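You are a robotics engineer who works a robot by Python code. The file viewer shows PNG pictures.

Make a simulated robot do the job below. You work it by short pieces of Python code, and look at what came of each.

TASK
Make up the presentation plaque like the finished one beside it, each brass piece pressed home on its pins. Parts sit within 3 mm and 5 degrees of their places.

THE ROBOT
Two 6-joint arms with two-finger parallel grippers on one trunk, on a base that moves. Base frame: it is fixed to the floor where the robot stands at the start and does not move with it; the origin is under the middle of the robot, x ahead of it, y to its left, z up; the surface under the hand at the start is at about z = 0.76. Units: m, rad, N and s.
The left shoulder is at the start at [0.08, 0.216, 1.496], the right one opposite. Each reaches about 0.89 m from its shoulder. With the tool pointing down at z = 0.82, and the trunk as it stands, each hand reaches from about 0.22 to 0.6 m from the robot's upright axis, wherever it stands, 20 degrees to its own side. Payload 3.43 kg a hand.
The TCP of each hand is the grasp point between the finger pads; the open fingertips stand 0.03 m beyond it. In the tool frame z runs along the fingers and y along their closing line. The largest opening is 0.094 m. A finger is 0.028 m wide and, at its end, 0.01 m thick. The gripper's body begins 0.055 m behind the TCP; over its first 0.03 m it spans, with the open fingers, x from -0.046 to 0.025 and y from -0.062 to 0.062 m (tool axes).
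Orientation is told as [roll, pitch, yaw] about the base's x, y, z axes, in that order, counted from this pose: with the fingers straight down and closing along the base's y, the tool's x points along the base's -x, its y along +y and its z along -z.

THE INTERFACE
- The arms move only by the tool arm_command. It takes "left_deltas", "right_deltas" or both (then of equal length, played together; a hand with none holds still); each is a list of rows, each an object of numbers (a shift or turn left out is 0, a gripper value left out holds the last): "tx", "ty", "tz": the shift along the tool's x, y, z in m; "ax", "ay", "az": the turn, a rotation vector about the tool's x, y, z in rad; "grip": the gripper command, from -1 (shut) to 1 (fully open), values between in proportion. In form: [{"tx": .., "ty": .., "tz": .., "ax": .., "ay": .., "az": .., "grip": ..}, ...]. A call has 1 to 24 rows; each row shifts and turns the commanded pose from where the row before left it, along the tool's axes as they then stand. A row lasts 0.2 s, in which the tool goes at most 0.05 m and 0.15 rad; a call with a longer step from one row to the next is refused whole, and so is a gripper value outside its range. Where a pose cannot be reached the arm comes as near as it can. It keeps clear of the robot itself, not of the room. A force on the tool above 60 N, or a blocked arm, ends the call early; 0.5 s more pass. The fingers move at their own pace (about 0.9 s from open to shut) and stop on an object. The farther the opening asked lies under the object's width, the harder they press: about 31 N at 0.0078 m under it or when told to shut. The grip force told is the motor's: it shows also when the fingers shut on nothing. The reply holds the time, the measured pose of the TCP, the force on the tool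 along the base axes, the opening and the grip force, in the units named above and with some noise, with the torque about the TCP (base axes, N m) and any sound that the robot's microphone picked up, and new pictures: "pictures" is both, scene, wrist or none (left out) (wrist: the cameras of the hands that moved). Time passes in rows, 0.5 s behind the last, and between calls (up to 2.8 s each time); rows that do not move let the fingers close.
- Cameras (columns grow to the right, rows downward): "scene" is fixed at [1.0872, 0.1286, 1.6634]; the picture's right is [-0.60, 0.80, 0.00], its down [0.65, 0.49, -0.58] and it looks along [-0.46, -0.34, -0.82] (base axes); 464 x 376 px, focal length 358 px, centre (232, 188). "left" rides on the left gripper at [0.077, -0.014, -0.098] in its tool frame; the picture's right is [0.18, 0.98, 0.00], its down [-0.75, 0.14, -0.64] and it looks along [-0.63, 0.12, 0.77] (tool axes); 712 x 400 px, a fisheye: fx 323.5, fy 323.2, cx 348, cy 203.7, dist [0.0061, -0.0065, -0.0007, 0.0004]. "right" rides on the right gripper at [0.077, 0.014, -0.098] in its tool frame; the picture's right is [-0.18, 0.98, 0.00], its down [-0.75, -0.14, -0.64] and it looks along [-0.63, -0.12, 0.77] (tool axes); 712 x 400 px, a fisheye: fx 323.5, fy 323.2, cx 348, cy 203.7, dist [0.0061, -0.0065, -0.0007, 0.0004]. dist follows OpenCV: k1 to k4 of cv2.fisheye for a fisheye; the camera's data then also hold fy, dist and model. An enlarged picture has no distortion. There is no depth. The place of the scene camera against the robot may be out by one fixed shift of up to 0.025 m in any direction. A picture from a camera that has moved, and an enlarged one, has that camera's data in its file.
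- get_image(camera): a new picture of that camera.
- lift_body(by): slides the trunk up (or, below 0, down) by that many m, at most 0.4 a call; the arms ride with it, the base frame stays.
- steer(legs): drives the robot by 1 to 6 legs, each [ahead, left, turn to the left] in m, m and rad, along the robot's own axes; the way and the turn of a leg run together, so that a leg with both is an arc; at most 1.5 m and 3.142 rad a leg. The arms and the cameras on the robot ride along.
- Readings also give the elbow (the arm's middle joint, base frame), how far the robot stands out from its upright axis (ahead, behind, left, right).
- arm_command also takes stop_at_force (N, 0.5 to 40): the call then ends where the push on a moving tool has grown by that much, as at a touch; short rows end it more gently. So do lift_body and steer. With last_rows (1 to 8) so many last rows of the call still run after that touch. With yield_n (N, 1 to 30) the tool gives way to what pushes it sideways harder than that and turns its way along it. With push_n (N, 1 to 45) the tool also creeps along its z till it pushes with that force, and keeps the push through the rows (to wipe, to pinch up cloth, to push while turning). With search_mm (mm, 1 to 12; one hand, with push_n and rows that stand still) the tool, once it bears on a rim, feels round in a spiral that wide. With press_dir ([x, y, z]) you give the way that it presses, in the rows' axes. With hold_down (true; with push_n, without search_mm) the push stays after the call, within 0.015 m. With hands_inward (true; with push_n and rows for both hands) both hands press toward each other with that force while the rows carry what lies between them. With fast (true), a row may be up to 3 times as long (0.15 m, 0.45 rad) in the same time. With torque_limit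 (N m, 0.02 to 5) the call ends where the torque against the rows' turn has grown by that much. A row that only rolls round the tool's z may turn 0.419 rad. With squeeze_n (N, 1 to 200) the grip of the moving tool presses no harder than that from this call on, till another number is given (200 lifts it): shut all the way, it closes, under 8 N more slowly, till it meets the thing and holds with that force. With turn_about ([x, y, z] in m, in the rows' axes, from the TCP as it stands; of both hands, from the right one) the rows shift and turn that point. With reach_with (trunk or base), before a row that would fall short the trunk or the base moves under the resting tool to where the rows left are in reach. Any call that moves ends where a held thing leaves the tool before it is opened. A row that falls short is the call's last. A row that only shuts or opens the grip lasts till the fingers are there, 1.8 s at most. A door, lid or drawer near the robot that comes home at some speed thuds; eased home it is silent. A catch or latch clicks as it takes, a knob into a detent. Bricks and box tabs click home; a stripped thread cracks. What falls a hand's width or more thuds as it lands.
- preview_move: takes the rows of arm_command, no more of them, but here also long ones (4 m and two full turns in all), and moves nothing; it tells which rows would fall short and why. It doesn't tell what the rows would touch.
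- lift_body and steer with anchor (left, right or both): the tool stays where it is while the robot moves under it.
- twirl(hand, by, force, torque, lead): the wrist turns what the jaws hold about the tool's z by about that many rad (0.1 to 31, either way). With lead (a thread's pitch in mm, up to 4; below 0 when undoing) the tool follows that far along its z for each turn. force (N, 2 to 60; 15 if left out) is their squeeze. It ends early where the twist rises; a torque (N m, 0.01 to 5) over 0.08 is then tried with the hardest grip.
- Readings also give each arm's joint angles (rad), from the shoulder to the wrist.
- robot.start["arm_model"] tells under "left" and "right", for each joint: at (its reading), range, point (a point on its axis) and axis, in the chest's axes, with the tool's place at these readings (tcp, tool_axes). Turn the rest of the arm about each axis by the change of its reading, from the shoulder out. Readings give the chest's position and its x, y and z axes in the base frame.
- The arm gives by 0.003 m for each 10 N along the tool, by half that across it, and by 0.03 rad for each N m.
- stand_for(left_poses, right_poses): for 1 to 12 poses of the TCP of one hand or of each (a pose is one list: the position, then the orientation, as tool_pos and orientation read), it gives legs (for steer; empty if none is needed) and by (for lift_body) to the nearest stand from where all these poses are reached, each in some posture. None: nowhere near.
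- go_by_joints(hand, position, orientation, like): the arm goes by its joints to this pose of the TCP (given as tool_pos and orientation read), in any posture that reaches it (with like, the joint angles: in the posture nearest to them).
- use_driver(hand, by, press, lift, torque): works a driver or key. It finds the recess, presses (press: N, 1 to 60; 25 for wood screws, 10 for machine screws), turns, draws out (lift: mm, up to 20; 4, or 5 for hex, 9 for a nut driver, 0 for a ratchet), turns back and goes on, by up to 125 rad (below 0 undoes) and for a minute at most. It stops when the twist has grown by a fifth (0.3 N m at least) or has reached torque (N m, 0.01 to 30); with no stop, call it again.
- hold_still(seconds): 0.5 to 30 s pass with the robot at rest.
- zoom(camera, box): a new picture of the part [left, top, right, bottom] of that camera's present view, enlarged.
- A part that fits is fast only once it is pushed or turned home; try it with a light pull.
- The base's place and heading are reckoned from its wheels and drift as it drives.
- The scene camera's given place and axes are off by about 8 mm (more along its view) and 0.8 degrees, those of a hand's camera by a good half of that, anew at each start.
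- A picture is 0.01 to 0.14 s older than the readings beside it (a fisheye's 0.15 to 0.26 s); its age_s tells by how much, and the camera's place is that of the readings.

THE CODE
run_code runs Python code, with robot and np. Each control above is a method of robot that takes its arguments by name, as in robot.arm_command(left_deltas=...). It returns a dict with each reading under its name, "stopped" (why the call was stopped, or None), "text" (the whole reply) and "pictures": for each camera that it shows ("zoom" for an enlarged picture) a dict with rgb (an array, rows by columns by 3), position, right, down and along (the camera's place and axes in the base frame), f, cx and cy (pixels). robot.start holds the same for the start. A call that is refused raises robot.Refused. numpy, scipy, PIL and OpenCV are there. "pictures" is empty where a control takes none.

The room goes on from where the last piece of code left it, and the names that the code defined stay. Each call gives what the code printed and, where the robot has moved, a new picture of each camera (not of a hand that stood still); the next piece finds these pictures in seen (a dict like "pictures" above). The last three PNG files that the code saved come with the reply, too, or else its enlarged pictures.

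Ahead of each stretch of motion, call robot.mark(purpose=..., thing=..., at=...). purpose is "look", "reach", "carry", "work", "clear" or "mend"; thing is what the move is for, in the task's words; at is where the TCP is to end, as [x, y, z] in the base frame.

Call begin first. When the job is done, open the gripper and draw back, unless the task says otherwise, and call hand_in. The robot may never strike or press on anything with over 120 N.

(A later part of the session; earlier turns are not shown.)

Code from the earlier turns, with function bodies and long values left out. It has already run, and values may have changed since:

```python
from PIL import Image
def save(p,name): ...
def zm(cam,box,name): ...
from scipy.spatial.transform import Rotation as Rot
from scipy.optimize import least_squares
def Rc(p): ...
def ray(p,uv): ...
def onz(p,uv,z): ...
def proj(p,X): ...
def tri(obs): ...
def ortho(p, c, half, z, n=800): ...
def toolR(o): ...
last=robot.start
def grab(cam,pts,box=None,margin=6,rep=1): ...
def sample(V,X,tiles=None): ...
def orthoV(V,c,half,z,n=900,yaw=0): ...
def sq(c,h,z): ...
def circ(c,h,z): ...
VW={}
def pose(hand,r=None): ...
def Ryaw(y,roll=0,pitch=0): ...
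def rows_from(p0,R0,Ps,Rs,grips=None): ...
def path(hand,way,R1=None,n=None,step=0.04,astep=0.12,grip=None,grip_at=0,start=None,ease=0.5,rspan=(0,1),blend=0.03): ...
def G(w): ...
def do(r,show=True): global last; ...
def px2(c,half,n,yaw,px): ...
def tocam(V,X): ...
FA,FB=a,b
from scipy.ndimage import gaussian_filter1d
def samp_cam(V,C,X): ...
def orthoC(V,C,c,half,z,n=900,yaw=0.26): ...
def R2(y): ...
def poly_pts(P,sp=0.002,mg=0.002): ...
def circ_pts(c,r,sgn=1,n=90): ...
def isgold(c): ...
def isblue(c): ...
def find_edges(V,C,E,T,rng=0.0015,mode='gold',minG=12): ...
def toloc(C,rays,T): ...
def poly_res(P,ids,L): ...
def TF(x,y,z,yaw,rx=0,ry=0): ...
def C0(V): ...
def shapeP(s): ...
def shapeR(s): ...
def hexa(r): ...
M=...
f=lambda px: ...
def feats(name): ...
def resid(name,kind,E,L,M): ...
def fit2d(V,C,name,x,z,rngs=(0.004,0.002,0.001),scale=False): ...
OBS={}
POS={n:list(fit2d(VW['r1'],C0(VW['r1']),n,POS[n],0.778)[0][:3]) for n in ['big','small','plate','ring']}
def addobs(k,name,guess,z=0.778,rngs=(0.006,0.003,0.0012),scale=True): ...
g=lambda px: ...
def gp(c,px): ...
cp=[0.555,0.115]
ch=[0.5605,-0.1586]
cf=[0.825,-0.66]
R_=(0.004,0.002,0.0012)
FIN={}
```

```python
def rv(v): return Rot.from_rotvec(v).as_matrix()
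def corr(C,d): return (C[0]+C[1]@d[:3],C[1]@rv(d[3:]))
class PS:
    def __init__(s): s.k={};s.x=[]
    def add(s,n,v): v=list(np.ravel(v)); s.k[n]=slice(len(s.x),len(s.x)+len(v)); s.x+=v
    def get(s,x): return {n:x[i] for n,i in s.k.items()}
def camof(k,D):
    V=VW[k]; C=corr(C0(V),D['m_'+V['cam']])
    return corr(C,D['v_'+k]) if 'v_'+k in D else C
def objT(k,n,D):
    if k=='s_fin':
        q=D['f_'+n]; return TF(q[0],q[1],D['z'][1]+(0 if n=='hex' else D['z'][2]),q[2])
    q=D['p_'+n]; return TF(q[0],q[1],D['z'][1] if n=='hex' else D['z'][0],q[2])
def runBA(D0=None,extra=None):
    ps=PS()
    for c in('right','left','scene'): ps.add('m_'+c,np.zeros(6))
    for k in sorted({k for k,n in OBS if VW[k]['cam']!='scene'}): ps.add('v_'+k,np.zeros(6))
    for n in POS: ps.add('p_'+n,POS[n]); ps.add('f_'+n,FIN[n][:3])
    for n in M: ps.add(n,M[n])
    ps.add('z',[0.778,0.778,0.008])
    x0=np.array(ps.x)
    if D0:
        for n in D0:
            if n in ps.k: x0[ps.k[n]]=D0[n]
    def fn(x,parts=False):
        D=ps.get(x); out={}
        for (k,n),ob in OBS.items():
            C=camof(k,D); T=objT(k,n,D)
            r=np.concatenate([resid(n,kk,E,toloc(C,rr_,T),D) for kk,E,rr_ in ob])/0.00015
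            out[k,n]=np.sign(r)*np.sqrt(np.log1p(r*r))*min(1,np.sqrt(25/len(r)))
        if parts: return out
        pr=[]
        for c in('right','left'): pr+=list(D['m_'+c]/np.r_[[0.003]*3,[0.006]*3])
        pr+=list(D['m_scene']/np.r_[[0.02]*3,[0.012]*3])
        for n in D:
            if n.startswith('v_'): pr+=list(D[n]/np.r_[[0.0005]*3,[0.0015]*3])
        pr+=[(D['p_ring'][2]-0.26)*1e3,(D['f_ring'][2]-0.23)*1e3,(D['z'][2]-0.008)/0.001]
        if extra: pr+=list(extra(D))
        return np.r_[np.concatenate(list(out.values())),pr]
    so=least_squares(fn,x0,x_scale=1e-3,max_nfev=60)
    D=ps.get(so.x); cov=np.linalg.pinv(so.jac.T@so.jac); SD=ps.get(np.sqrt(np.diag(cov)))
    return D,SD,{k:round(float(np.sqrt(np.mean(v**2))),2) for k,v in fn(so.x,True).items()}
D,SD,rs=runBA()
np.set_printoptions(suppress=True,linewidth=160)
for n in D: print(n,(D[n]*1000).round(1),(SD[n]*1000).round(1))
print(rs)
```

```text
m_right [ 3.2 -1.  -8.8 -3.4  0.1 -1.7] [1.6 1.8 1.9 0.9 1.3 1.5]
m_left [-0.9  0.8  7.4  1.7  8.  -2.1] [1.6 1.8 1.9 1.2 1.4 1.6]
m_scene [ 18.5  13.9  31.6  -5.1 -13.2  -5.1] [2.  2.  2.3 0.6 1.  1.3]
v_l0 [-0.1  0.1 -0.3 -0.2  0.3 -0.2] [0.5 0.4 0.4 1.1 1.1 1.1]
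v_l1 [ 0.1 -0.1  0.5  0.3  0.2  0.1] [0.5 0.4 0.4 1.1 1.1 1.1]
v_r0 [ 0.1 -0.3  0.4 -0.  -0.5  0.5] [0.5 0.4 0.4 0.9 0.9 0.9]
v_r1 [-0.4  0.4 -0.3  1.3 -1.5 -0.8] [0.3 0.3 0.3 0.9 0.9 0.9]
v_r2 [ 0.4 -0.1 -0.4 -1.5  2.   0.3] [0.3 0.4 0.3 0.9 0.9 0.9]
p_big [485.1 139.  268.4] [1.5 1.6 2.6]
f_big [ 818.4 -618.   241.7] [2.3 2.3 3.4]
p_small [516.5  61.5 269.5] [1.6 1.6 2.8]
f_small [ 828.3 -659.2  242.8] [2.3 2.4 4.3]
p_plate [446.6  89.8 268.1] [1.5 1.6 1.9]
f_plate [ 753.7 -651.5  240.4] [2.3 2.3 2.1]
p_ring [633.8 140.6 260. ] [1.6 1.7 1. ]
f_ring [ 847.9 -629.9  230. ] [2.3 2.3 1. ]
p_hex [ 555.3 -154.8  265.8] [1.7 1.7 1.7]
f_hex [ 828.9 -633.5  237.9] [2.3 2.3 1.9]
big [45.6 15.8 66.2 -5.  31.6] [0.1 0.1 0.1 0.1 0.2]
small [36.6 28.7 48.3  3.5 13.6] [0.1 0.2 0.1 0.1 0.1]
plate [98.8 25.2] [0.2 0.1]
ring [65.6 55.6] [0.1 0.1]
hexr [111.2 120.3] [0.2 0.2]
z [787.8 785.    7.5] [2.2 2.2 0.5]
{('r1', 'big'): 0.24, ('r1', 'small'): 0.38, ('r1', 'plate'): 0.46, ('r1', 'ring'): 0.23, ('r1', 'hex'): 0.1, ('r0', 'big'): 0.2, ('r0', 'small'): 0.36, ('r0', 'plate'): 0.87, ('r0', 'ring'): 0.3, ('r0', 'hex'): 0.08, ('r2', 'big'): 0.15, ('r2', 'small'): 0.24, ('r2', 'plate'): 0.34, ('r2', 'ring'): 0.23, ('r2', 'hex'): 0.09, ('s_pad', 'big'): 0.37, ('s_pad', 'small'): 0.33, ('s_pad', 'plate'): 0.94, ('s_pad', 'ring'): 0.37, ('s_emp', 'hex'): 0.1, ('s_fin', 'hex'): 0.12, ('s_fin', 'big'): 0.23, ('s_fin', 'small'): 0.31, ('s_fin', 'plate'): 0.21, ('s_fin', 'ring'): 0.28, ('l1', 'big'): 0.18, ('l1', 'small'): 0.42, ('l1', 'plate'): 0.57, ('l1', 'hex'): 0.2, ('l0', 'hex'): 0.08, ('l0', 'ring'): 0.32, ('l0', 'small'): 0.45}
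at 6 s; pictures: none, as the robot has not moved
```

```python
MN={'right':(np.array([0.0772,0.0150,-0.0972]),Rot.from_rotvec([-0.5049,-0.6096,1.6753]).as_matrix())}
Rn=np.array([[-0.183,0.9831,0],[-0.753,-0.1402,-0.6429],[-0.6321,-0.1176,0.7659]]).T
print(Rot.from_matrix(Rn).as_rotvec())
MN['right']=(np.array([0.0772,0.0145,-0.0977]),Rot.from_matrix(Rn).as_matrix())
fr=np.vstack([ray(FA,[(403,211),(530,485)]),ray(FB,[(157,217),(152,527)])])@Rc(FA)
def fing(D):
    C=corr(MN['right'],D['m_right']); return toloc(C,fr,TF(0,0,0.03,0))
def extra(D):
    L=fing(D)
    return np.r_[(L[:,1]-np.array([-1,-1,1,1])*0.047)/0.0005,(L[0,0]+L[1,0]+L[2,0]+L[3,0])/4/0.001]
def objT(k,n,D):
    dz=D['z'][3] if n=='plate' else 0
    if k=='s_fin':
        q=D['f_'+n]; return TF(q[0],q[1],D['z'][1]+(0 if n=='hex' else D['z'][2]+dz),q[2])
    q=D['p_'+n]; return TF(q[0],q[1],D['z'][1] if n=='hex' else D['z'][0]+dz,q[2])
def runBA(D0=None,extra=None):
    ps=PS()
    for c in('right','left','scene'): ps.add('m_'+c,np.zeros(6))
    for k in sorted({k for k,n in OBS if VW[k]['cam']!='scene'}): ps.add('v_'+k,np.zeros(6))
    for n in POS: ps.add('p_'+n,POS[n]); ps.add('f_'+n,FIN[n][:3])
    for n in M: ps.add(n,M[n])
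    ps.add('z',[0.778,0.778,0.008,0])
    x0=np.array(ps.x)
    if D0:
        for n in D0:
            if n in ps.k and len(D0[n])==len(x0[ps.k[n]]): x0[ps.k[n]]=D0[n]
    def fn(x,parts=False):
        D=ps.get(x); out={}
        for (k,n),ob in OBS.items():
            C=camof(k,D); T=objT(k,n,D)
            r=np.concatenate([resid(n,kk,E,toloc(C,rr_,T),D) for kk,E,rr_ in ob])/0.00015
            out[k,n]=np.sign(r)*np.sqrt(np.log1p(r*r))*min(1,np.sqrt(25/len(r)))
        if parts: return out
        pr=[]
        for c in('right','left'): pr+=list(D['m_'+c]/np.r_[0.003,0.003,0.008,[0.006]*3])
        pr+=list(D['m_scene']/np.r_[[0.02]*3,[0.012]*3])
        for n in D:
            if n.startswith('v_'): pr+=list(D[n]/np.r_[[0.0005]*3,[0.0015]*3])
        pr+=[(D['p_ring'][2]-0.26)*1e3,(D['f_ring'][2]-0.23)*1e3,(D['z'][2]-0.008)/0.001]
        if extra: pr+=list(extra(D))
        return np.r_[np.concatenate(list(out.values())),pr]
    so=least_squares(fn,x0,x_scale=1e-3,max_nfev=60)
    D=ps.get(so.x); cov=np.linalg.pinv(so.jac.T@so.jac); SD=ps.get(np.sqrt(np.diag(cov)))
    return D,SD,{k:round(float(np.sqrt(np.mean(v**2))),2) for k,v in fn(so.x,True).items()}
D,SD,rs=runBA(D,extra)
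for n in D: print(n,(D[n]*1000).round(1),(SD[n]*1000).round(1))
print(rs); print(fing(D)*1000)
for n in M: M[n]=list(D[n])
# finished plaque: pieces in plaque frame
TGT={}
for n in ['big','small','plate','ring']:
    TGT[n]=np.r_[R2(-D['f_hex'][2])@(D['f_'+n][:2]-D['f_hex'][:2]),D['f_'+n][2]-D['f_hex'][2]]; print(n,(TGT[n]*1000).round(2))
q=D['p_hex']
Image.fromarray(orthoC(VW['r0'],camof('r0',D),q[:2],0.1,D['z'][1],1001,q[2])).save('o1.png')
q=D['f_hex']
Image.fromarray(orthoC(VW['s_fin'],camof('s_fin',D),q[:2],0.1,D['z'][1],1001,q[2])).save('o2.png')
```

```text
[-0.5068027  -0.60978518  1.67496557]
m_right [ 1.2 -3.1 -2.9 -3.5 -0.2 -1.1] [0.3 0.7 0.9 0.9 1.2 1.4]
m_left [-2.8 -1.5 13.7  1.5  7.4 -2. ] [0.7 0.8 1.  1.2 1.4 1.5]
m_scene [ 15.2  17.7  35.   -5.3 -13.1  -4.7] [1.1 1.2 1.4 0.6 0.9 1.2]
v_l0 [-0.4  0.1 -0.8  0.   0.4  0. ] [0.4 0.4 0.4 1.1 1.1 1.1]
v_l1 [ 0.3 -0.2  0.9  0.1  0.1 -0.1] [0.4 0.4 0.4 1.1 1.1 1.1]
v_r0 [ 0.1 -0.1  0.5  0.1 -0.3  0.5] [0.4 0.4 0.4 0.9 0.9 0.9]
v_r1 [-0.3  0.3 -0.3  1.2 -1.6 -0.9] [0.3 0.3 0.3 0.9 0.9 0.9]
v_r2 [ 0.4 -0.3 -0.3 -1.6  2.2  0.3] [0.3 0.3 0.3 0.9 0.9 0.9]
p_big [487.4 137.2 267.6] [1.  0.4 2.5]
f_big [ 820.9 -621.   241.2] [1.6 1.2 3.2]
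p_small [518.8  59.6 268.5] [1.  0.4 2.6]
f_small [ 830.8 -662.3  242. ] [1.7 1.3 4.3]
p_plate [449.1  87.7 267.6] [1.  0.4 1.6]
f_plate [ 755.3 -656.3  239.8] [1.7 1.2 2.1]
p_ring [636.2 138.7 260. ] [1.  0.5 1. ]
f_ring [ 850.4 -633.   230. ] [1.7 1.2 1. ]
p_hex [ 557.6 -157.   265.1] [1.1 0.5 1.5]
f_hex [ 831.4 -636.6  237.4] [1.7 1.2 1.8]
big [45.7 15.8 66.3 -5.  31.7] [0.1 0.1 0.1 0.1 0.2]
small [36.6 28.8 48.3  3.5 13.7] [0.1 0.1 0.1 0.1 0.1]
plate [99.3 25.3] [0.2 0.1]
ring [65.7 55.7] [0.1 0.1]
hexr [111.4 120.4] [0.2 0.2]
z [781.7 778.7   7.5  -1.8] [0.8 0.8 0.5 0.1]
{('r1', 'big'): 0.24, ('r1', 'small'): 0.38, ('r1', 'plate'): 0.45, ('r1', 'ring'): 0.23, ('r1', 'hex'): 0.1, ('r0', 'big'): 0.23, ('r0', 'small'): 0.34, ('r0', 'plate'): 0.27, ('r0', 'ring'): 0.29, ('r0', 'hex'): 0.08, ('r2', 'big'): 0.12, ('r2', 'small'): 0.2, ('r2', 'plate'): 0.34, ('r2', 'ring'): 0.23, ('r2', 'hex'): 0.12, ('s_pad', 'big'): 0.35, ('s_pad', 'small'): 0.27, ('s_pad', 'plate'): 0.23, ('s_pad', 'ring'): 0.39, ('s_emp', 'hex'): 0.11, ('s_fin', 'hex'): 0.12, ('s_fin', 'big'): 0.21, ('s_fin', 'small'): 0.32, ('s_fin', 'plate'): 0.24, ('s_fin', 'ring'): 0.28, ('l1', 'big'): 0.12, ('l1', 'small'): 0.33, ('l1', 'plate'): 0.43, ('l1', 'hex'): 0.21, ('l0', 'hex'): 0.08, ('l0', 'ring'): 0.33, ('l0', 'small'): 0.46}
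[[ 13.54799149 -47.01986634]
 [-13.35982526 -47.09149887]
 [ 13.90467915  47.15987321]
 [-14.30336686  47.16702037]]
big [-6.54 17.57  3.81]
small [ -6.62 -24.86   4.58]
plate [-78.53  -1.26   2.38]
ring [19.35 -0.95 -7.42]
at 6 s; pictures: o1.png, o2.png
```

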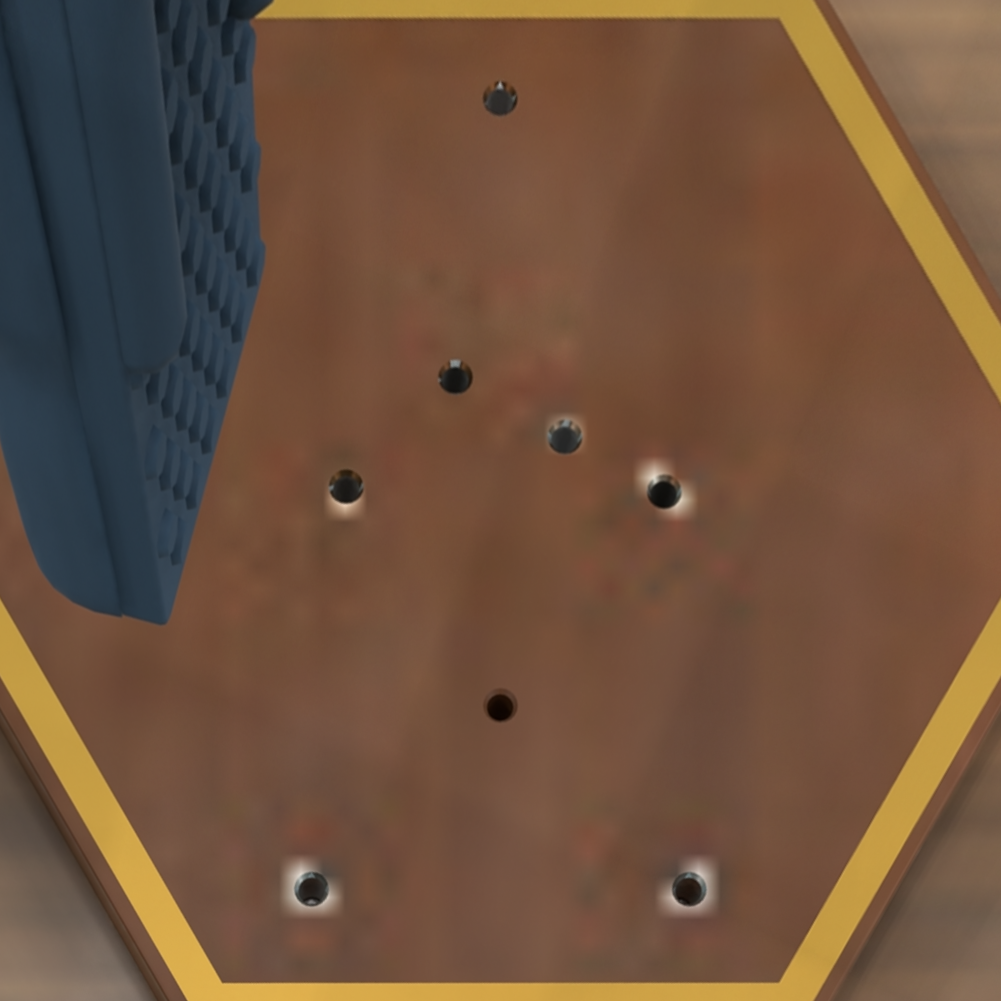

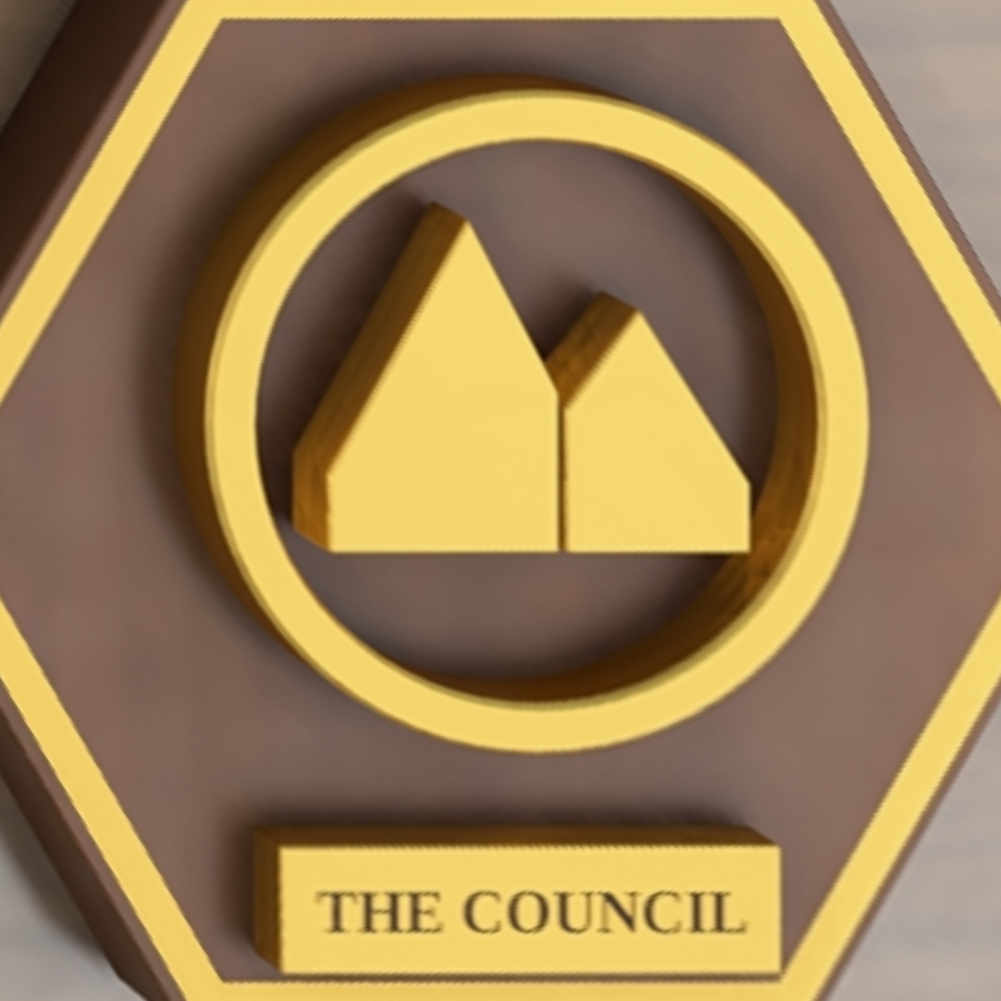

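```python
MR=corr(MN['right'],D['m_right'])
def tool_from_cam(C):
    R=C[1]@MR[1].T; return C[0]-R@MR[0],R
HOLES=dict(ring=np.array([[80.5,0],[-41.1,0]])/1e3,big=np.array([[2.8,30.8],[24.7,9.0]])/1e3,small=np.array([[12.8,-12.9],[1.7,-32.8]])/1e3,plate=np.array([[-77.8,37.75],[-77.8,-37.75]])/1e3)
tp=tool_from_cam(camof('r2',D)); print(tp[0],Rot.from_matrix(tp[1]@np.diag([-1.,1,-1])).as_euler('xyz'))
q=D['p_big']; gpos=np.r_[q[:2]+R2(q[2])@[0.014,0],0.8048]; print(gpos)
rows=path('right',[[*gpos[:2],0.835],gpos],Ryaw(0.266),n=5,grip=G(0.058),start=tp,rspan=(0,0.6),blend=0.01)
robot.mark(purpose='reach',thing='big brass peak',at=[float(v) for v in gpos])
do(robot.arm_command(right_deltas=rows,stop_at_force=6))
VW['r3']=grab('right',circ([0.52,0.14],0.05,0.78)+circ([0.47,0.095],0.07,0.78)); VW['r3']['st']=last
C=corr(C0(VW['r3']),D['m_right']); print(tool_from_cam(C)[0])
Image.fromarray(orthoC(VW['r3'],C,gpos[:2],0.08,0.7817,1001,0.266)).save('o1.png')
```

```text
[0.49062672 0.14014761 0.86177902] [-0.00114121 -0.00384853  0.25664155]
[0.50089125 0.14094446 0.8048    ]
t: 8.3
left_tool_pos: [0.4805, 0.4378, 0.8805]
left_orientation: [-0.002, 0.003, -0.248]
left_ft_force: [-0.5, -0.9, -0.4]
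left_moment: [-0.02, 0.01, 0.0]
left_gripper_width: 0.0938
left_grasp_force: 0.0
left_joint angles: [0.506, 0.326, 0.0, 1.642, -0.002, -1.97, -0.756]
left_elbow: [0.2133, 0.2881, 0.9947]
right_tool_pos: [0.5009, 0.1403, 0.8033]
right_orientation: [0.001, 0.005, 0.267]
right_ft_force: [-0.3, -0.2, 0.3]
right_moment: [0.0, -0.01, 0.0]
right_gripper_width: 0.0579
right_grasp_force: 0.0
right_joint angles: [-0.702, 0.602, 0.0, 0.956, 0.003, -1.562, 0.436]
right_elbow: [0.2578, -0.0637, 1.0483]
right joints allow a turn about the tool's z of: [2.443, -3.316]
trunk travel left (down, up): [-0.657, 0.183]
robot x, y, heading: [-0.0007, -0.0009, 0.001]
stands out: [0.556, 0.332, 0.502, 0.314]
chest position: [-0.0005, 0.0006, 1.3278]
chest axes: [[1.0, 0.0, -0.0002], [0.0, 1.0, -0.0001], [0.0002, 0.0001, 1.0]]
[0.50017231 0.14096793 0.80278812]
at 8 s; pictures: scene, right, o1.png
```

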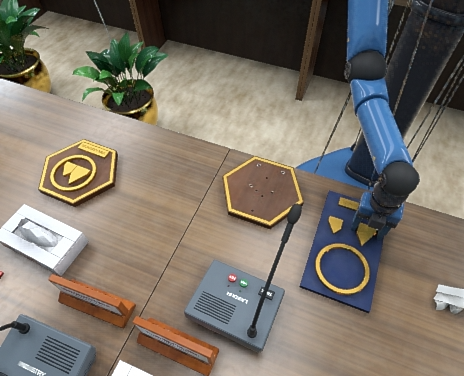

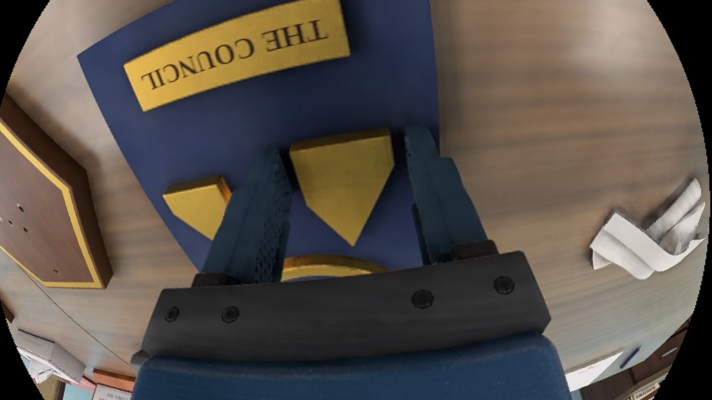

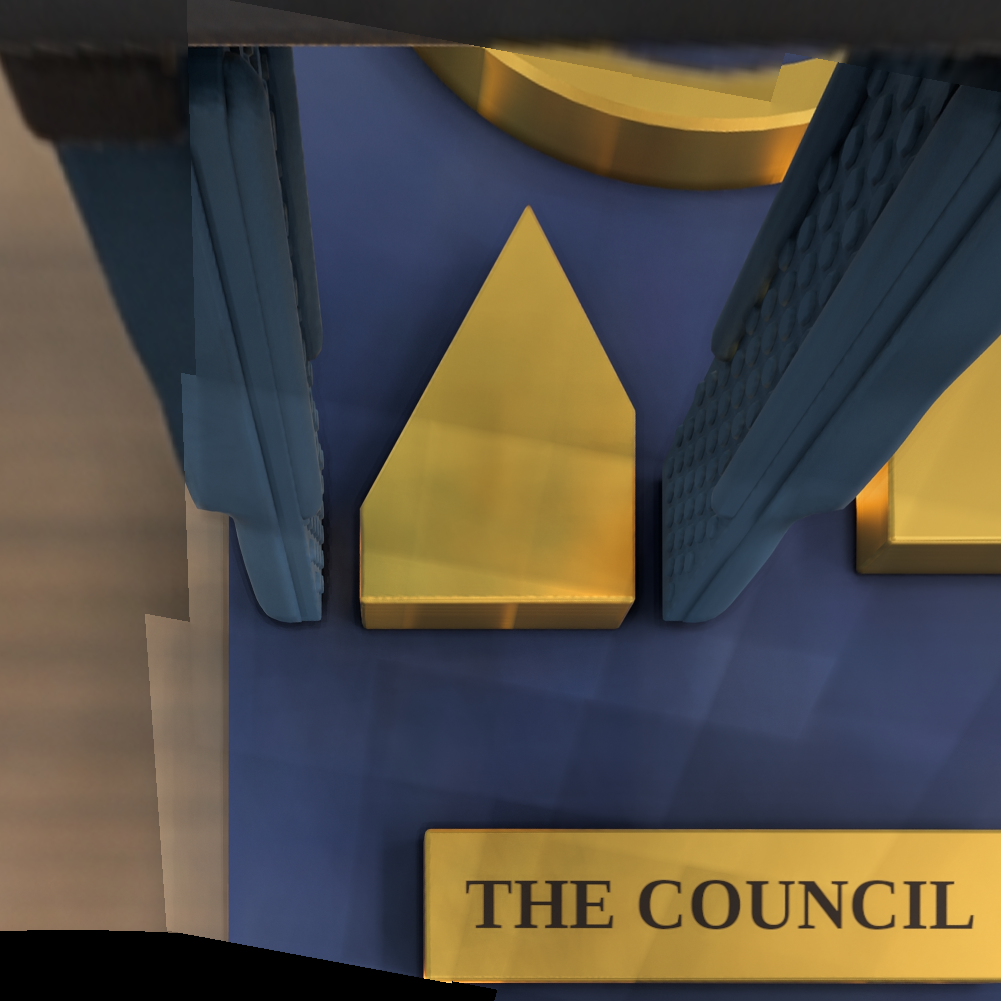

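```python
x,ob,e,n=fit2d(VW['r3'],C,'big',D['p_big'],0.7817,(0.002,0.001),scale=True); print(x,e,n); OBS['r3','big']=ob
x,ob,e,n=fit2d(VW['r3'],C,'plate',D['p_plate'],0.78,(0.002,0.001),scale=True); print(x,e,n); OBS['r3','plate']=ob
do(robot.arm_command(right_deltas=[{'grip':-1}]),False); print(last['right_gripper_width'],last['right_grasp_force'],last['right_ft_force'],last['right_tool_pos'])
VW['r4']=grab('right',circ([0.52,0.14],0.05,0.78)+circ([0.47,0.095],0.07,0.78)); VW['r4']['st']=last
if last['right_gripper_width']>0.04:
    robot.mark(purpose='carry',thing='big brass peak',at=[0.555,-0.137,0.81])
    do(robot.arm_command(right_deltas=[{'tz':-0.004},{'tz':-0.008},{'tz':-0.018},{'tz':-0.018},{'tz':-0.007}]))
    VW['r5']=grab('right',circ([0.52,0.14],0.05,0.835)+circ([0.5,0.12],0.07,0.775)); VW['r5']['st']=last
    VW['l5']=grab('left',circ([0.515,0.14],0.05,0.83)); VW['l5']['st']=last
    C=corr(C0(VW['r5']),D['m_right'])
    Image.fromarray(orthoC(VW['r5'],C,gpos[:2],0.08,0.773,1001,0.266)).save('o1.png')
    print(len(VW['l5']['tiles'])); save(VW['l5']['tiles'][0],'o2.png')
```

```text
[0.48734162 0.1371246  0.26505476 0.77746457] 0.028384312735825302 100
[0.44903843 0.08773686 0.26540878 0.77647414] 0.0379545741696144 104
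0.0456 31.0 [-0.5, -0.7, 1.1] [0.5007, 0.1401, 0.8034]
t: 10.7
left_tool_pos: [0.4807, 0.4378, 0.8804]
left_orientation: [-0.002, 0.003, -0.248]
left_ft_force: [-0.1, -0.2, -0.4]
left_moment: [0.04, 0.03, -0.02]
left_gripper_width: 0.0938
left_grasp_force: 0.1
left_joint angles: [0.506, 0.326, 0.0, 1.642, -0.002, -1.97, -0.756]
left_elbow: [0.2133, 0.2881, 0.9947]
right_tool_pos: [0.5014, 0.1412, 0.859]
right_orientation: [0.003, 0.005, 0.267]
right_ft_force: [-0.3, 0.5, -1.3]
right_moment: [0.02, 0.0, -0.04]
right_gripper_width: 0.0456
right_grasp_force: 31.4
right_joint angles: [-0.702, 0.592, 0.0, 1.143, 0.003, -1.74, 0.436]
right_elbow: [0.2579, -0.0661, 1.0479]
right joints allow a turn about the tool's z of: [2.443, -3.316]
trunk travel left (down, up): [-0.657, 0.183]
robot x, y, heading: [-0.0007, -0.0009, 0.001]
stands out: [0.556, 0.332, 0.502, 0.314]
chest position: [-0.0007, 0.0006, 1.3289]
chest axes: [[1.0, 0.0, -0.0004], [0.0, 1.0, -0.0001], [0.0004, 0.0001, 1.0]]
1
at 11 s; pictures: scene, right, o1.png, o2.png
```

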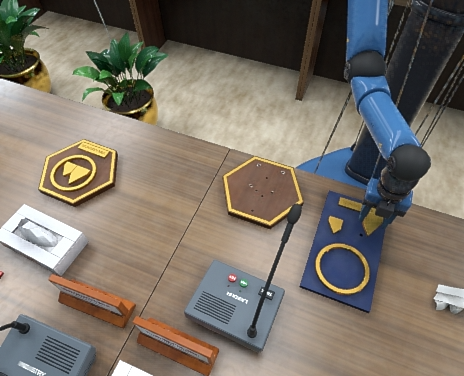

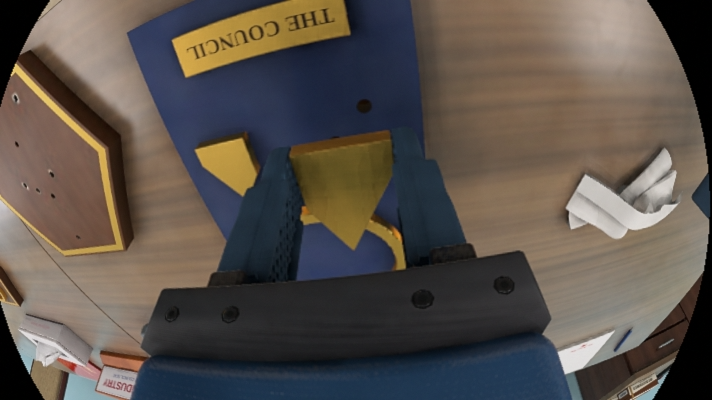

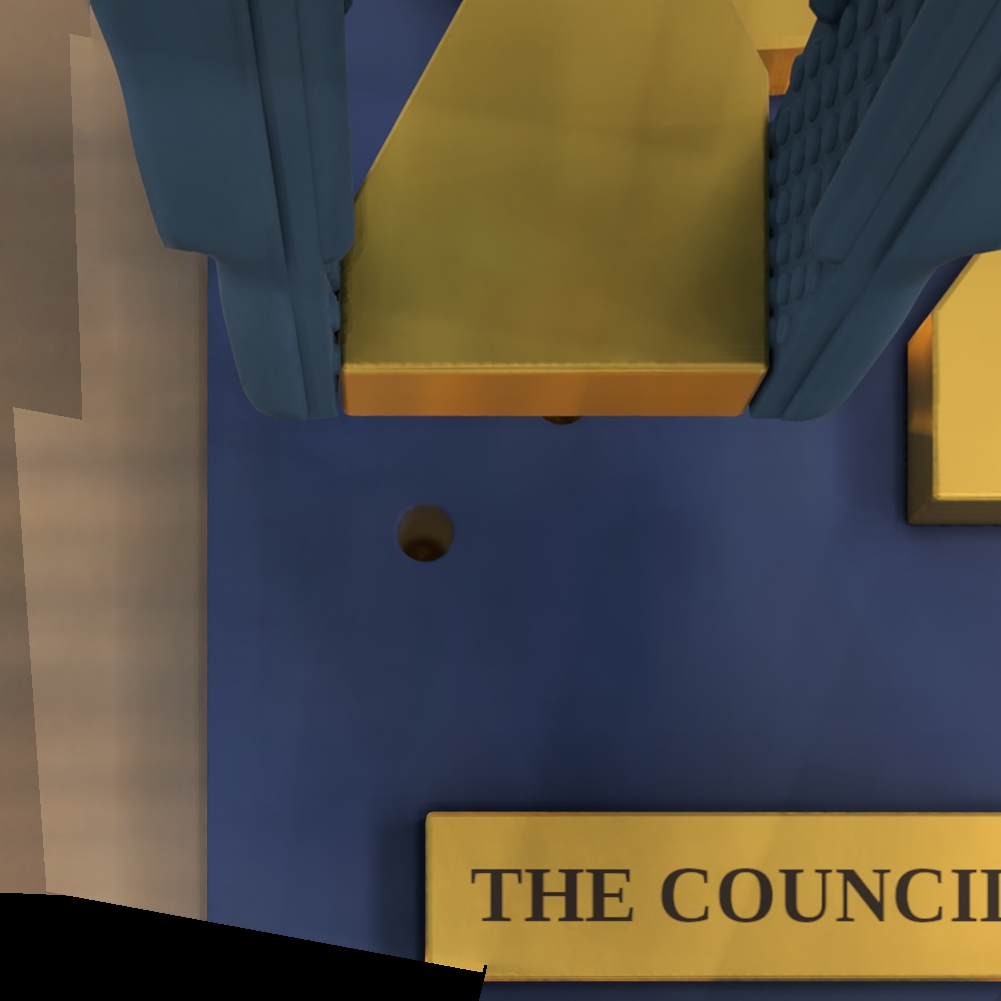

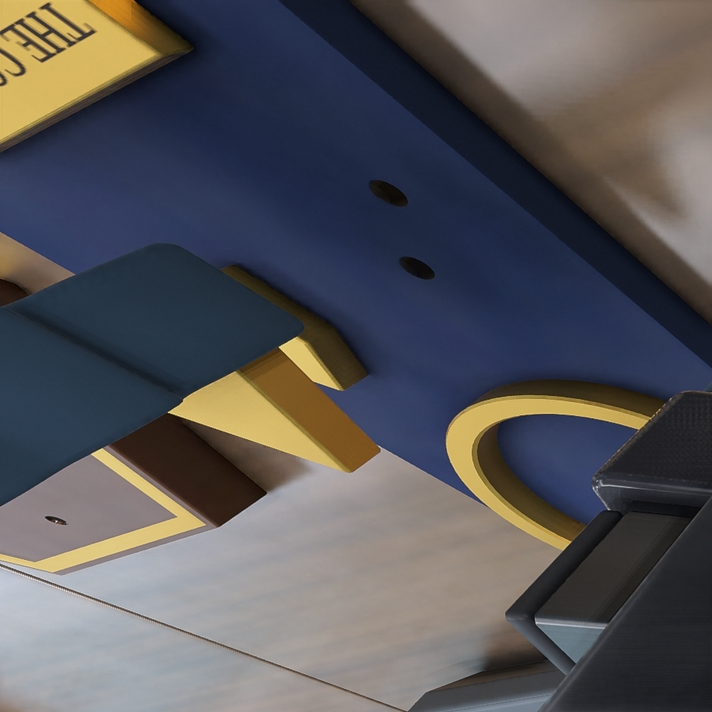

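```python
def fit6(V,C,name,x,rngs=(0.003,0.0015,0.001),prior=None,sel=None,mode='gold'):
    """x = x,y,z,yaw,rx,ry in the frame that C is given in; prior = sigmas about x"""
    x=np.array(x,float); xp=x.copy(); prior=np.array(prior if prior is not None else [1,1,1,1,0.02,0.02])
    for rng in rngs:
        T=TF(*x); ob=[]
        for k,E in feats(name):
            if sel is not None: E=E[sel(k,E)]
            if len(E): ob.append((k,)+find_edges(V,C,E,T,rng,mode=mode)[:2])
        def fn(q):
            T=TF(*q)
            return np.r_[np.concatenate([resid(name,k,E,toloc(C,r,T),M) for k,E,r in ob])/0.00015,(q-xp)/prior]
        so=least_squares(fn,x,loss='soft_l1' if rng>0.0016 else 'cauchy',x_scale=1e-3); x=so.x
    sd=np.sqrt(np.diag(np.linalg.pinv(so.jac.T@so.jac)))
    return x,sd,ob,round(float(np.median(np.abs(so.fun))*0.15),3),len(so.fun)
# hand frame H: origin TCP, axes = base axes at zero orientation (x ahead, y left, z up)
FL=np.diag([-1.,1,-1]); CH=(FL@MR[0],FL@MR[1])
for k in ['r3','r4','r5']:
    x,sd,ob,e,n=fit6(VW[k],CH,'big',[-0.0135,0,-0.022,0,0,0]); print(k,(x*1e3).round(1),(sd*1e3).round(1),e,n)
    C=corr(C0(VW[k]),D['m_right'])
    x,ob,e,n=fit2d(VW[k],C,'plate',D['p_plate'],0.78,(0.002,0.001),scale=True); print('  plate',x.round(4),e,n,tool_from_cam(C)[0].round(4))
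Image.fromarray(np.hstack([orthoC(VW[k],CH,[0.015,0],0.05,-0.03,800,0) for k in ['r4','r5']])).save('o1.png')
```

```text
r3 [-13.1  -0.3 -25.7  -1.1  -8.5  -8.4] [0.1 0.1 0.2 1.2 4.6 2.1] 0.007 108
  plate [0.449  0.0877 0.2654 0.7765] 0.0379545741696144 104 [0.5002 0.141  0.8028]
r4 [-12.7  -0.  -22.9  -1.4 -13.8  -7.8] [0.2 0.1 0.3 2.5 7.4 3.3] 0.007 97
  plate [0.4492 0.0878 0.2653 0.7788] 0.051483330397512905 111 [0.5    0.1406 0.8029]
r5 [-12.8  -0.2 -22.7   1.   -7.6  -5.6] [0.2 0.1 0.4 2.6 7.5 3.6] 0.009 85
  plate [0.4481 0.0895 0.2657 0.7843] 0.028286960577609405 112 [0.5001 0.1406 0.8571]
at 11 s; pictures: o1.png
```

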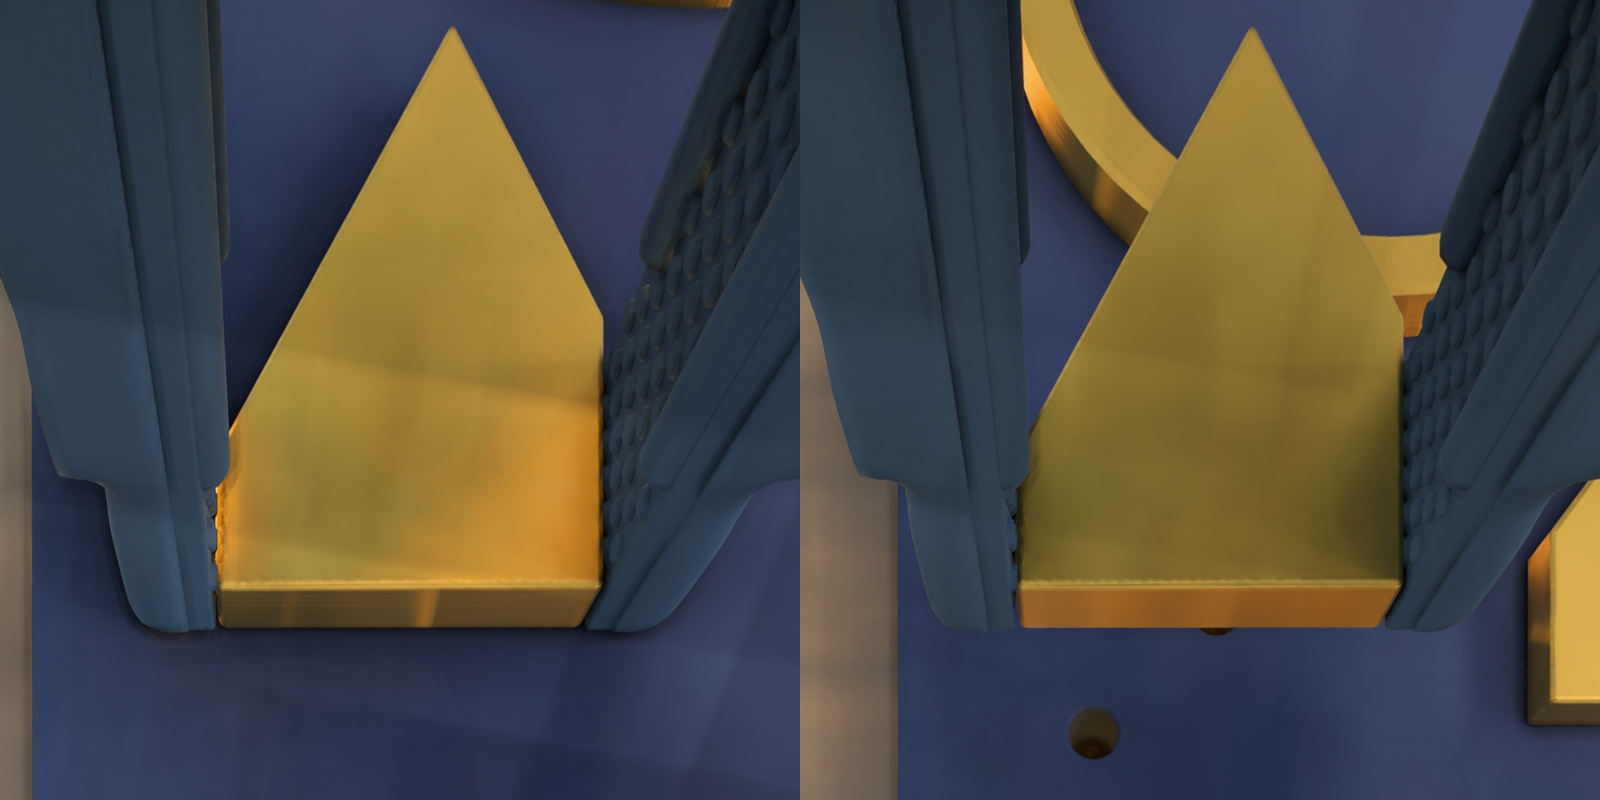

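```python
TG=dict(big=[-0.0061,0.0187,0],small=[-0.0061,-0.0236,0],ring=[0.0197,0,0],plate=[-0.0778,0,0])
REST=[{'tx':0.0}]*2
def now(cam='right'):
    p=robot.get_image(camera=cam)['pictures'][cam]
    return tool_from_cam(corr(C0({'p':p}),D['m_right']))
q=D['p_hex']; tgt=np.r_[q[:2]+R2(q[2])@(np.array(TG['big'][:2])+[0.01275,0.0001]),0.8245]; print(tgt)
rows=path('right',[[0.552,-0.10,0.85],tgt],Ryaw(q[2]),n=10,start=now(),blend=0.04)+REST
robot.mark(purpose='carry',thing='big brass peak',at=[float(tgt[0]),float(tgt[1]),0.8105])
do(robot.arm_command(right_deltas=rows))
def snap(k,pts):
    VW[k]=grab('right',pts); VW[k]['st']=last; return VW[k],corr(C0(VW[k]),D['m_right'])
V,C=snap('r6',circ(q[:2],0.125,0.78)+circ(q[:2],0.06,0.80))
x,sd,ob,e,n=fit6(V,C,'hex',[q[0],q[1],0.7787,q[2],0,0]); print((x*1e3).round(1),(sd*1e3).round(1),e,n)
Image.fromarray(orthoC(V,C,x[:2],0.125,x[2],1001,x[3])).save('o1.png')
```

```text
[ 0.55904843 -0.13713614  0.8245    ]
t: 13.4
left_tool_pos: [0.4807, 0.4378, 0.8803]
left_orientation: [-0.002, 0.003, -0.248]
left_ft_force: [0.7, 0.4, -0.4]
left_mean force: [-0.03, 0.04, -0.38]
left_moment: [0.02, 0.01, 0.01]
left_gripper_width: 0.0938
left_grasp_force: 0.1
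left_joint angles: [0.506, 0.326, 0.0, 1.641, -0.002, -1.97, -0.756]
left_elbow: [0.2133, 0.2881, 0.9947]
right_tool_pos: [0.5624, -0.1386, 0.8257]
right_orientation: [0.001, -0.005, 0.266]
right_ft_force: [-0.1, -0.7, -1.5]
right_mean force: [0.31, -0.05, -2.07]
right_moment: [0.01, 0.06, 0.04]
right_gripper_width: 0.0456
right_grasp_force: 30.7
right_joint angles: [-0.157, 0.379, 0.0, 1.391, 0.002, -1.765, -0.108]
right_elbow: [0.2471, -0.1887, 1.0046]
right joints allow a turn about the tool's z of: [2.967, -2.793]
trunk travel left (down, up): [-0.657, 0.183]
robot x, y, heading: [-0.0007, -0.0009, 0.001]
stands out: [0.61, 0.332, 0.502, 0.304]
chest position: [-0.0008, 0.0006, 1.3289]
chest axes: [[1.0, 0.0, -0.0003], [0.0, 1.0, -0.0002], [0.0003, 0.0002, 1.0]]
[ 557.8 -157.1  776.9  266.     3.5   -8.6] [0.  0.  0.  0.5 0.5 0.5] 0.036 218
at 13 s; pictures: scene, right, o1.png
```

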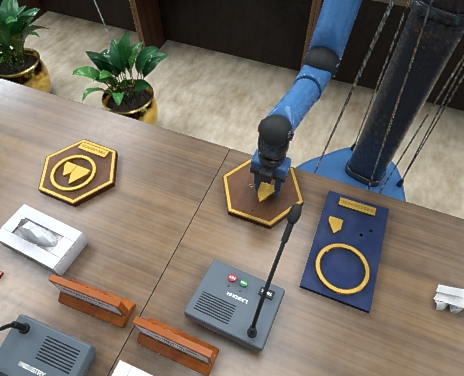

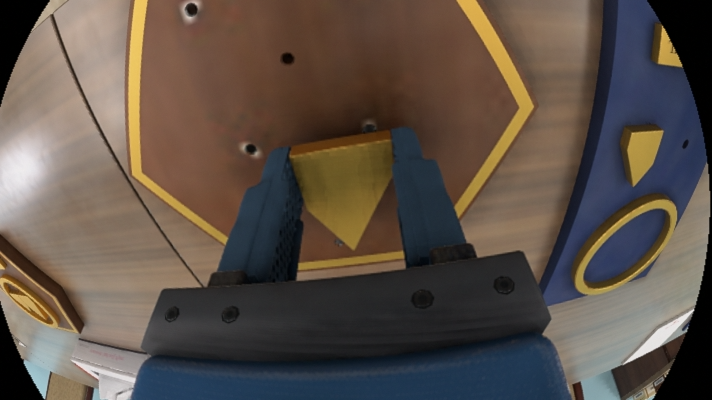

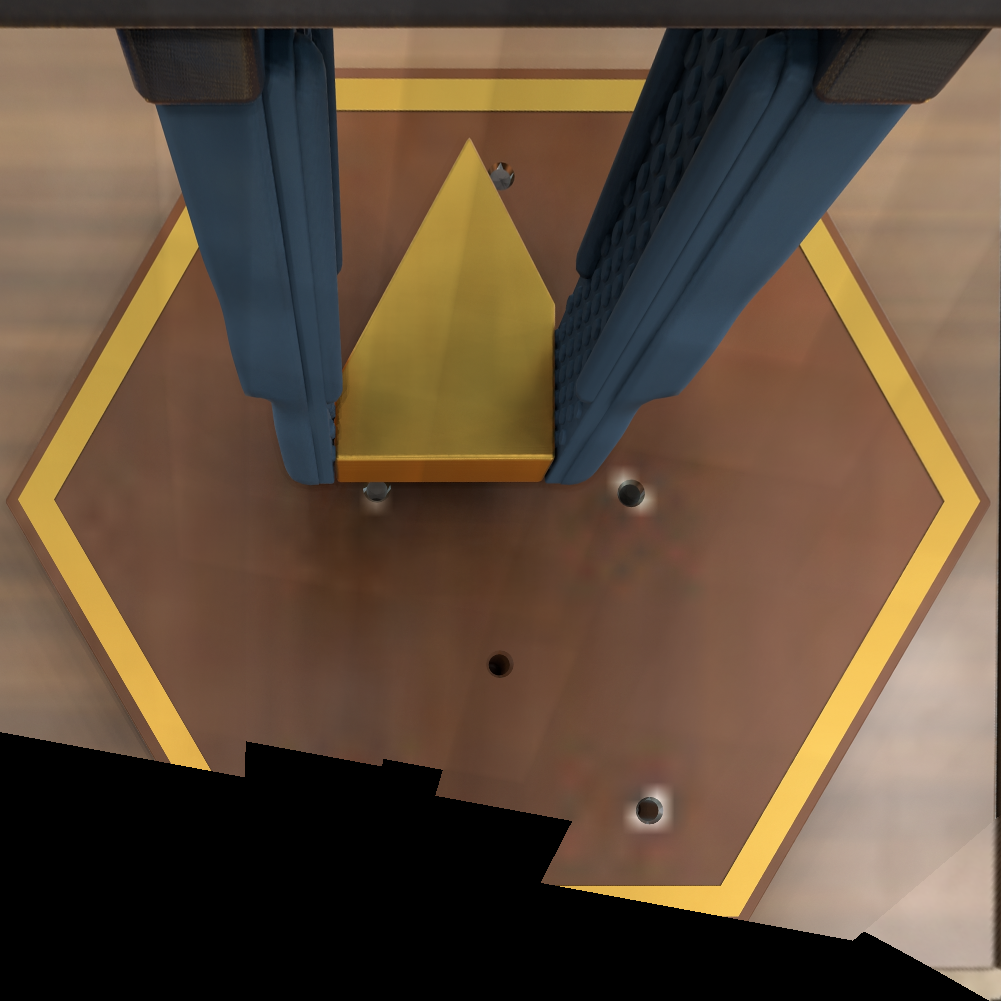

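```python
def hole_fit(V,C,T,h,r=0.0034):
    c=np.array(h,float)
    for rng in (0.0007,0.0004,0.0003):
        E,rr_,d=find_edges(V,C,circ_pts(c,r,1,60),T,rng,mode='any',minG=4)
        if len(E)<12: return None
        L=toloc(C,rr_,T)
        so=least_squares(lambda q:np.r_[(np.linalg.norm(L-q[:2],axis=1)-q[2])/0.00007,(q[2]-0.0034)/0.00005],[*c,r],loss='cauchy',x_scale=1e-3)
        c=so.x[:2]; r=so.x[2]
    return c,r,int((np.abs(so.fun)<1.5).sum())
def plaque_in_hand(V,C,zg=0.7775):
    q=D['p_hex']; x,sd,ob,e,n=fit6(V,C,'hex',[q[0],q[1],zg,q[2],0,0],rngs=(0.004,0.002,0.001))
    T=TF(*x); p,R=tool_from_cam(C); Rh=R@FL
    print(' plaque',(x*1e3).round(1),e,n)
    return (Rh.T@T[0],Rh.T@(T[1]-p)),T
for k in ['r0','r6']:
    V=VW[k]; C=corr(C0(V),D['m_right']); Th,T=plaque_in_hand(V,C)
    for nme in HOLES:
        for h in HOLES[nme]:
            f_=hole_fit(V,C,T,h)
            if f_: print(k,nme,h*1e3,(f_[0]*1e3).round(2),round(f_[1]*1e3,2),f_[2])
xb,sd,ob,e,n=fit6(V,CH,'big',[-0.0128,0,-0.0228,0,0,0],prior=[1,1,1,1,0.01,0.01]); print((xb*1e3).round(1),e,n)
def rel(Th,xb,thick):
    Tb=TF(*xb); R=Th[0].T@Tb[0]; t=Th[0].T@(Tb[1]-Tb[0][:,2]*thick-Th[1])
    return R,t
R,t=rel(Th,xb,0.009); print('piece bottom in plaque frame',t*1e3,Rot.from_matrix(R).as_euler('xyz')*1e3)
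Image.fromarray(orthoC(V,C,T[1][:2]+R2(0.266)@[-0.012,-0.0],0.045,T[1][2],1001,0.266)).save('o1.png')
```

```text
plaque [ 557.3 -157.   779.1  266.1    0.1   -0.9] 0.024 290
r0 ring [80.5  0. ] [80.36  0.03] 3.42 52
r0 ring [-41.1   0. ] [-40.81  -0.06] 3.28 35
r0 big [ 2.8 30.8] [ 2.79 30.86] 3.4 57
r0 big [24.7  9. ] [24.7   8.98] 3.39 52
r0 small [ 12.8 -12.9] [ 12.69 -12.9 ] 3.4 49
r0 small [  1.7 -32.8] [  1.77 -32.78] 3.39 59
r0 plate [-77.8   37.75] [-77.7   37.83] 3.41 61
r0 plate [-77.8  -37.75] [-77.73 -37.76] 3.4 61
 plaque [ 557.8 -157.1  776.9  266.     3.5   -8.6] 0.036 218
r6 ring [80.5  0. ] [80.31  0.09] 3.43 43
r6 ring [-41.1   0. ] [-40.94  -0.29] 3.11 32
r6 big [ 2.8 30.8] [ 3.34 30.94] 3.47 19
r6 small [ 12.8 -12.9] [ 13.23 -12.31] 3.46 15
r6 small [  1.7 -32.8] [  1.84 -32.73] 3.41 59
r6 plate [-77.8  -37.75] [-77.57 -37.66] 3.42 61
[-12.6  -0.1 -23.    0.1 -11.   -8.3] 0.008 99
piece bottom in plaque frame [-3.66776326 17.34253017 15.5237665 ] [-13.87455766  -3.84202543   0.41470195]
at 13 s; pictures: o1.png
```

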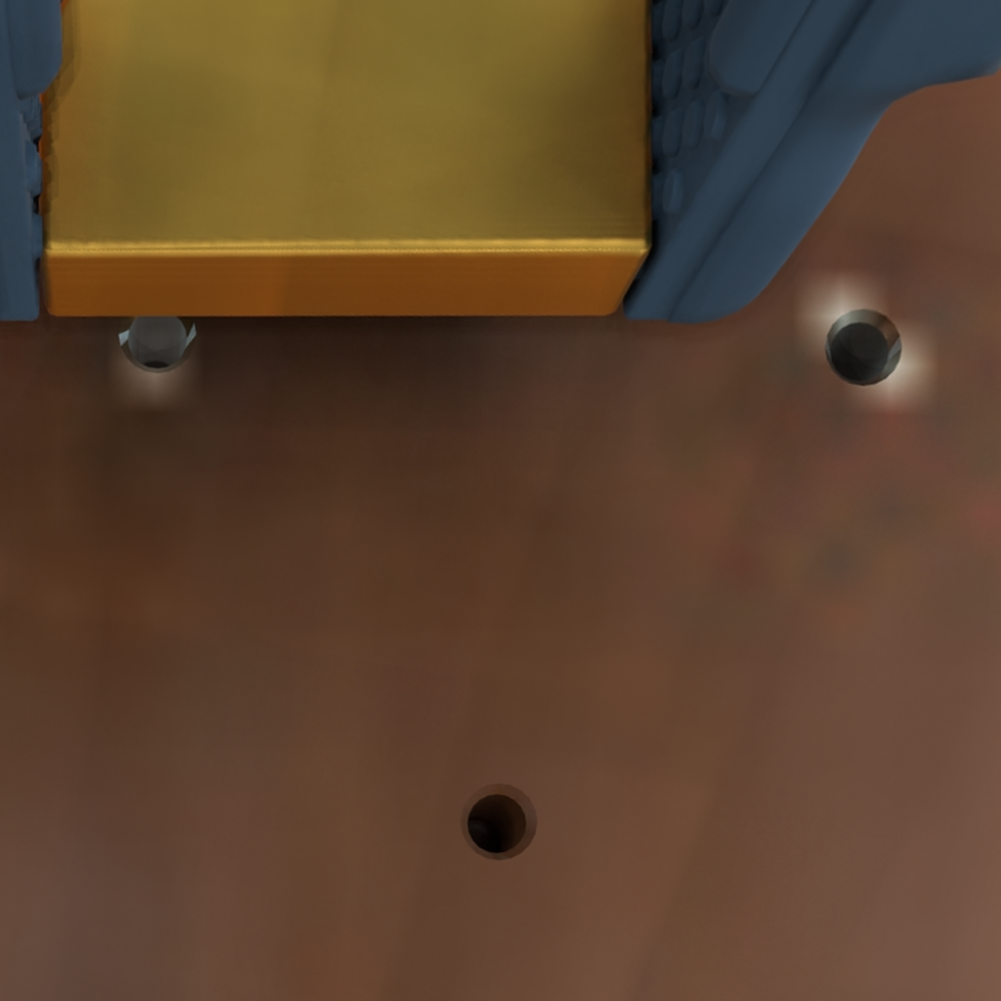

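```python
def mv(dh,n=2,rot=None,rest=2,**kw):
    """shift dh given in the hand frame H (x ahead,y left,z up), optional rotvec in H"""
    t=FL@np.array(dh)/n; a=FL@np.array(rot if rot is not None else [0,0,0.])/n
    rows=[dict(tx=float(t[0]),ty=float(t[1]),tz=float(t[2]),ax=float(a[0]),ay=float(a[1]),az=float(a[2])) for i in range(n)]+[{'tx':0.0}]*rest
    do(robot.arm_command(right_deltas=rows,**kw),False); brief()
def brief():
    r=last; print('t',r['t'],'stopped:',r['stopped'],'pos',r['right_tool_pos'],'ori',r['right_orientation'],'F',r['right_ft_force'],'mean',r.get('right_mean force'),'M',r['right_moment'],'w',r['right_gripper_width'],r['right_grasp_force'])
    for l in r['text'].split('\n'):
        if not l.startswith(('t:','left','right_','right joints','trunk','robot x','stands','chest')): print('   >',l)
def measure(k,name,x0,thick,prior=(1,1,1,1,0.005,0.005),sel=None):
    q=D['p_hex']; V,C=snap(k,circ(q[:2],0.125,0.78)+circ(q[:2],0.06,0.80))
    Th,T=plaque_in_hand(V,C)
    xb,sd,ob,e,n=fit6(V,CH,name,x0,prior=prior,sel=sel); print(' in hand',(xb*1e3).round(1),e,n)
    R,t=rel(Th,xb,thick); eul=Rot.from_matrix(R).as_euler('xyz'); print(' piece bottom in plaque frame',(t*1e3).round(2),(eul*1e3).round(1),'target',TG[name])
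    return V,C,Th,T,xb,t,eul
mv(Th[0]@np.array([TG['big'][0]-t[0],TG['big'][1]-t[1],-0.004]))
V,C,Th,T,xb,t,eul=measure('r7','big',[-0.0128,0,-0.0228,0,0,0],0.009)
```

```text
t 14.3 stopped: None pos [0.5591, -0.1371, 0.8217] ori [0.001, -0.005, 0.266] F [-0.1, 0.2, -0.9] mean [0.07, -0.19, -2.08] M [-0.01, 0.04, -0.02] w 0.0456 30.8
 plaque [ 558.7 -158.4  777.3  264.1    2.1    0.5] 0.037 227
 in hand [-12.7  -0.2 -22.8   0.6  -6.6  -5.9] 0.015 101
 piece bottom in plaque frame [-6.56 20.55 11.47] [-5.6 -8.3  1.4] target [-0.0061, 0.0187, 0]
at 14 s; pictures: scene, right, 186_zoom.png, 187_zoom.png, 188_zoom.png
```

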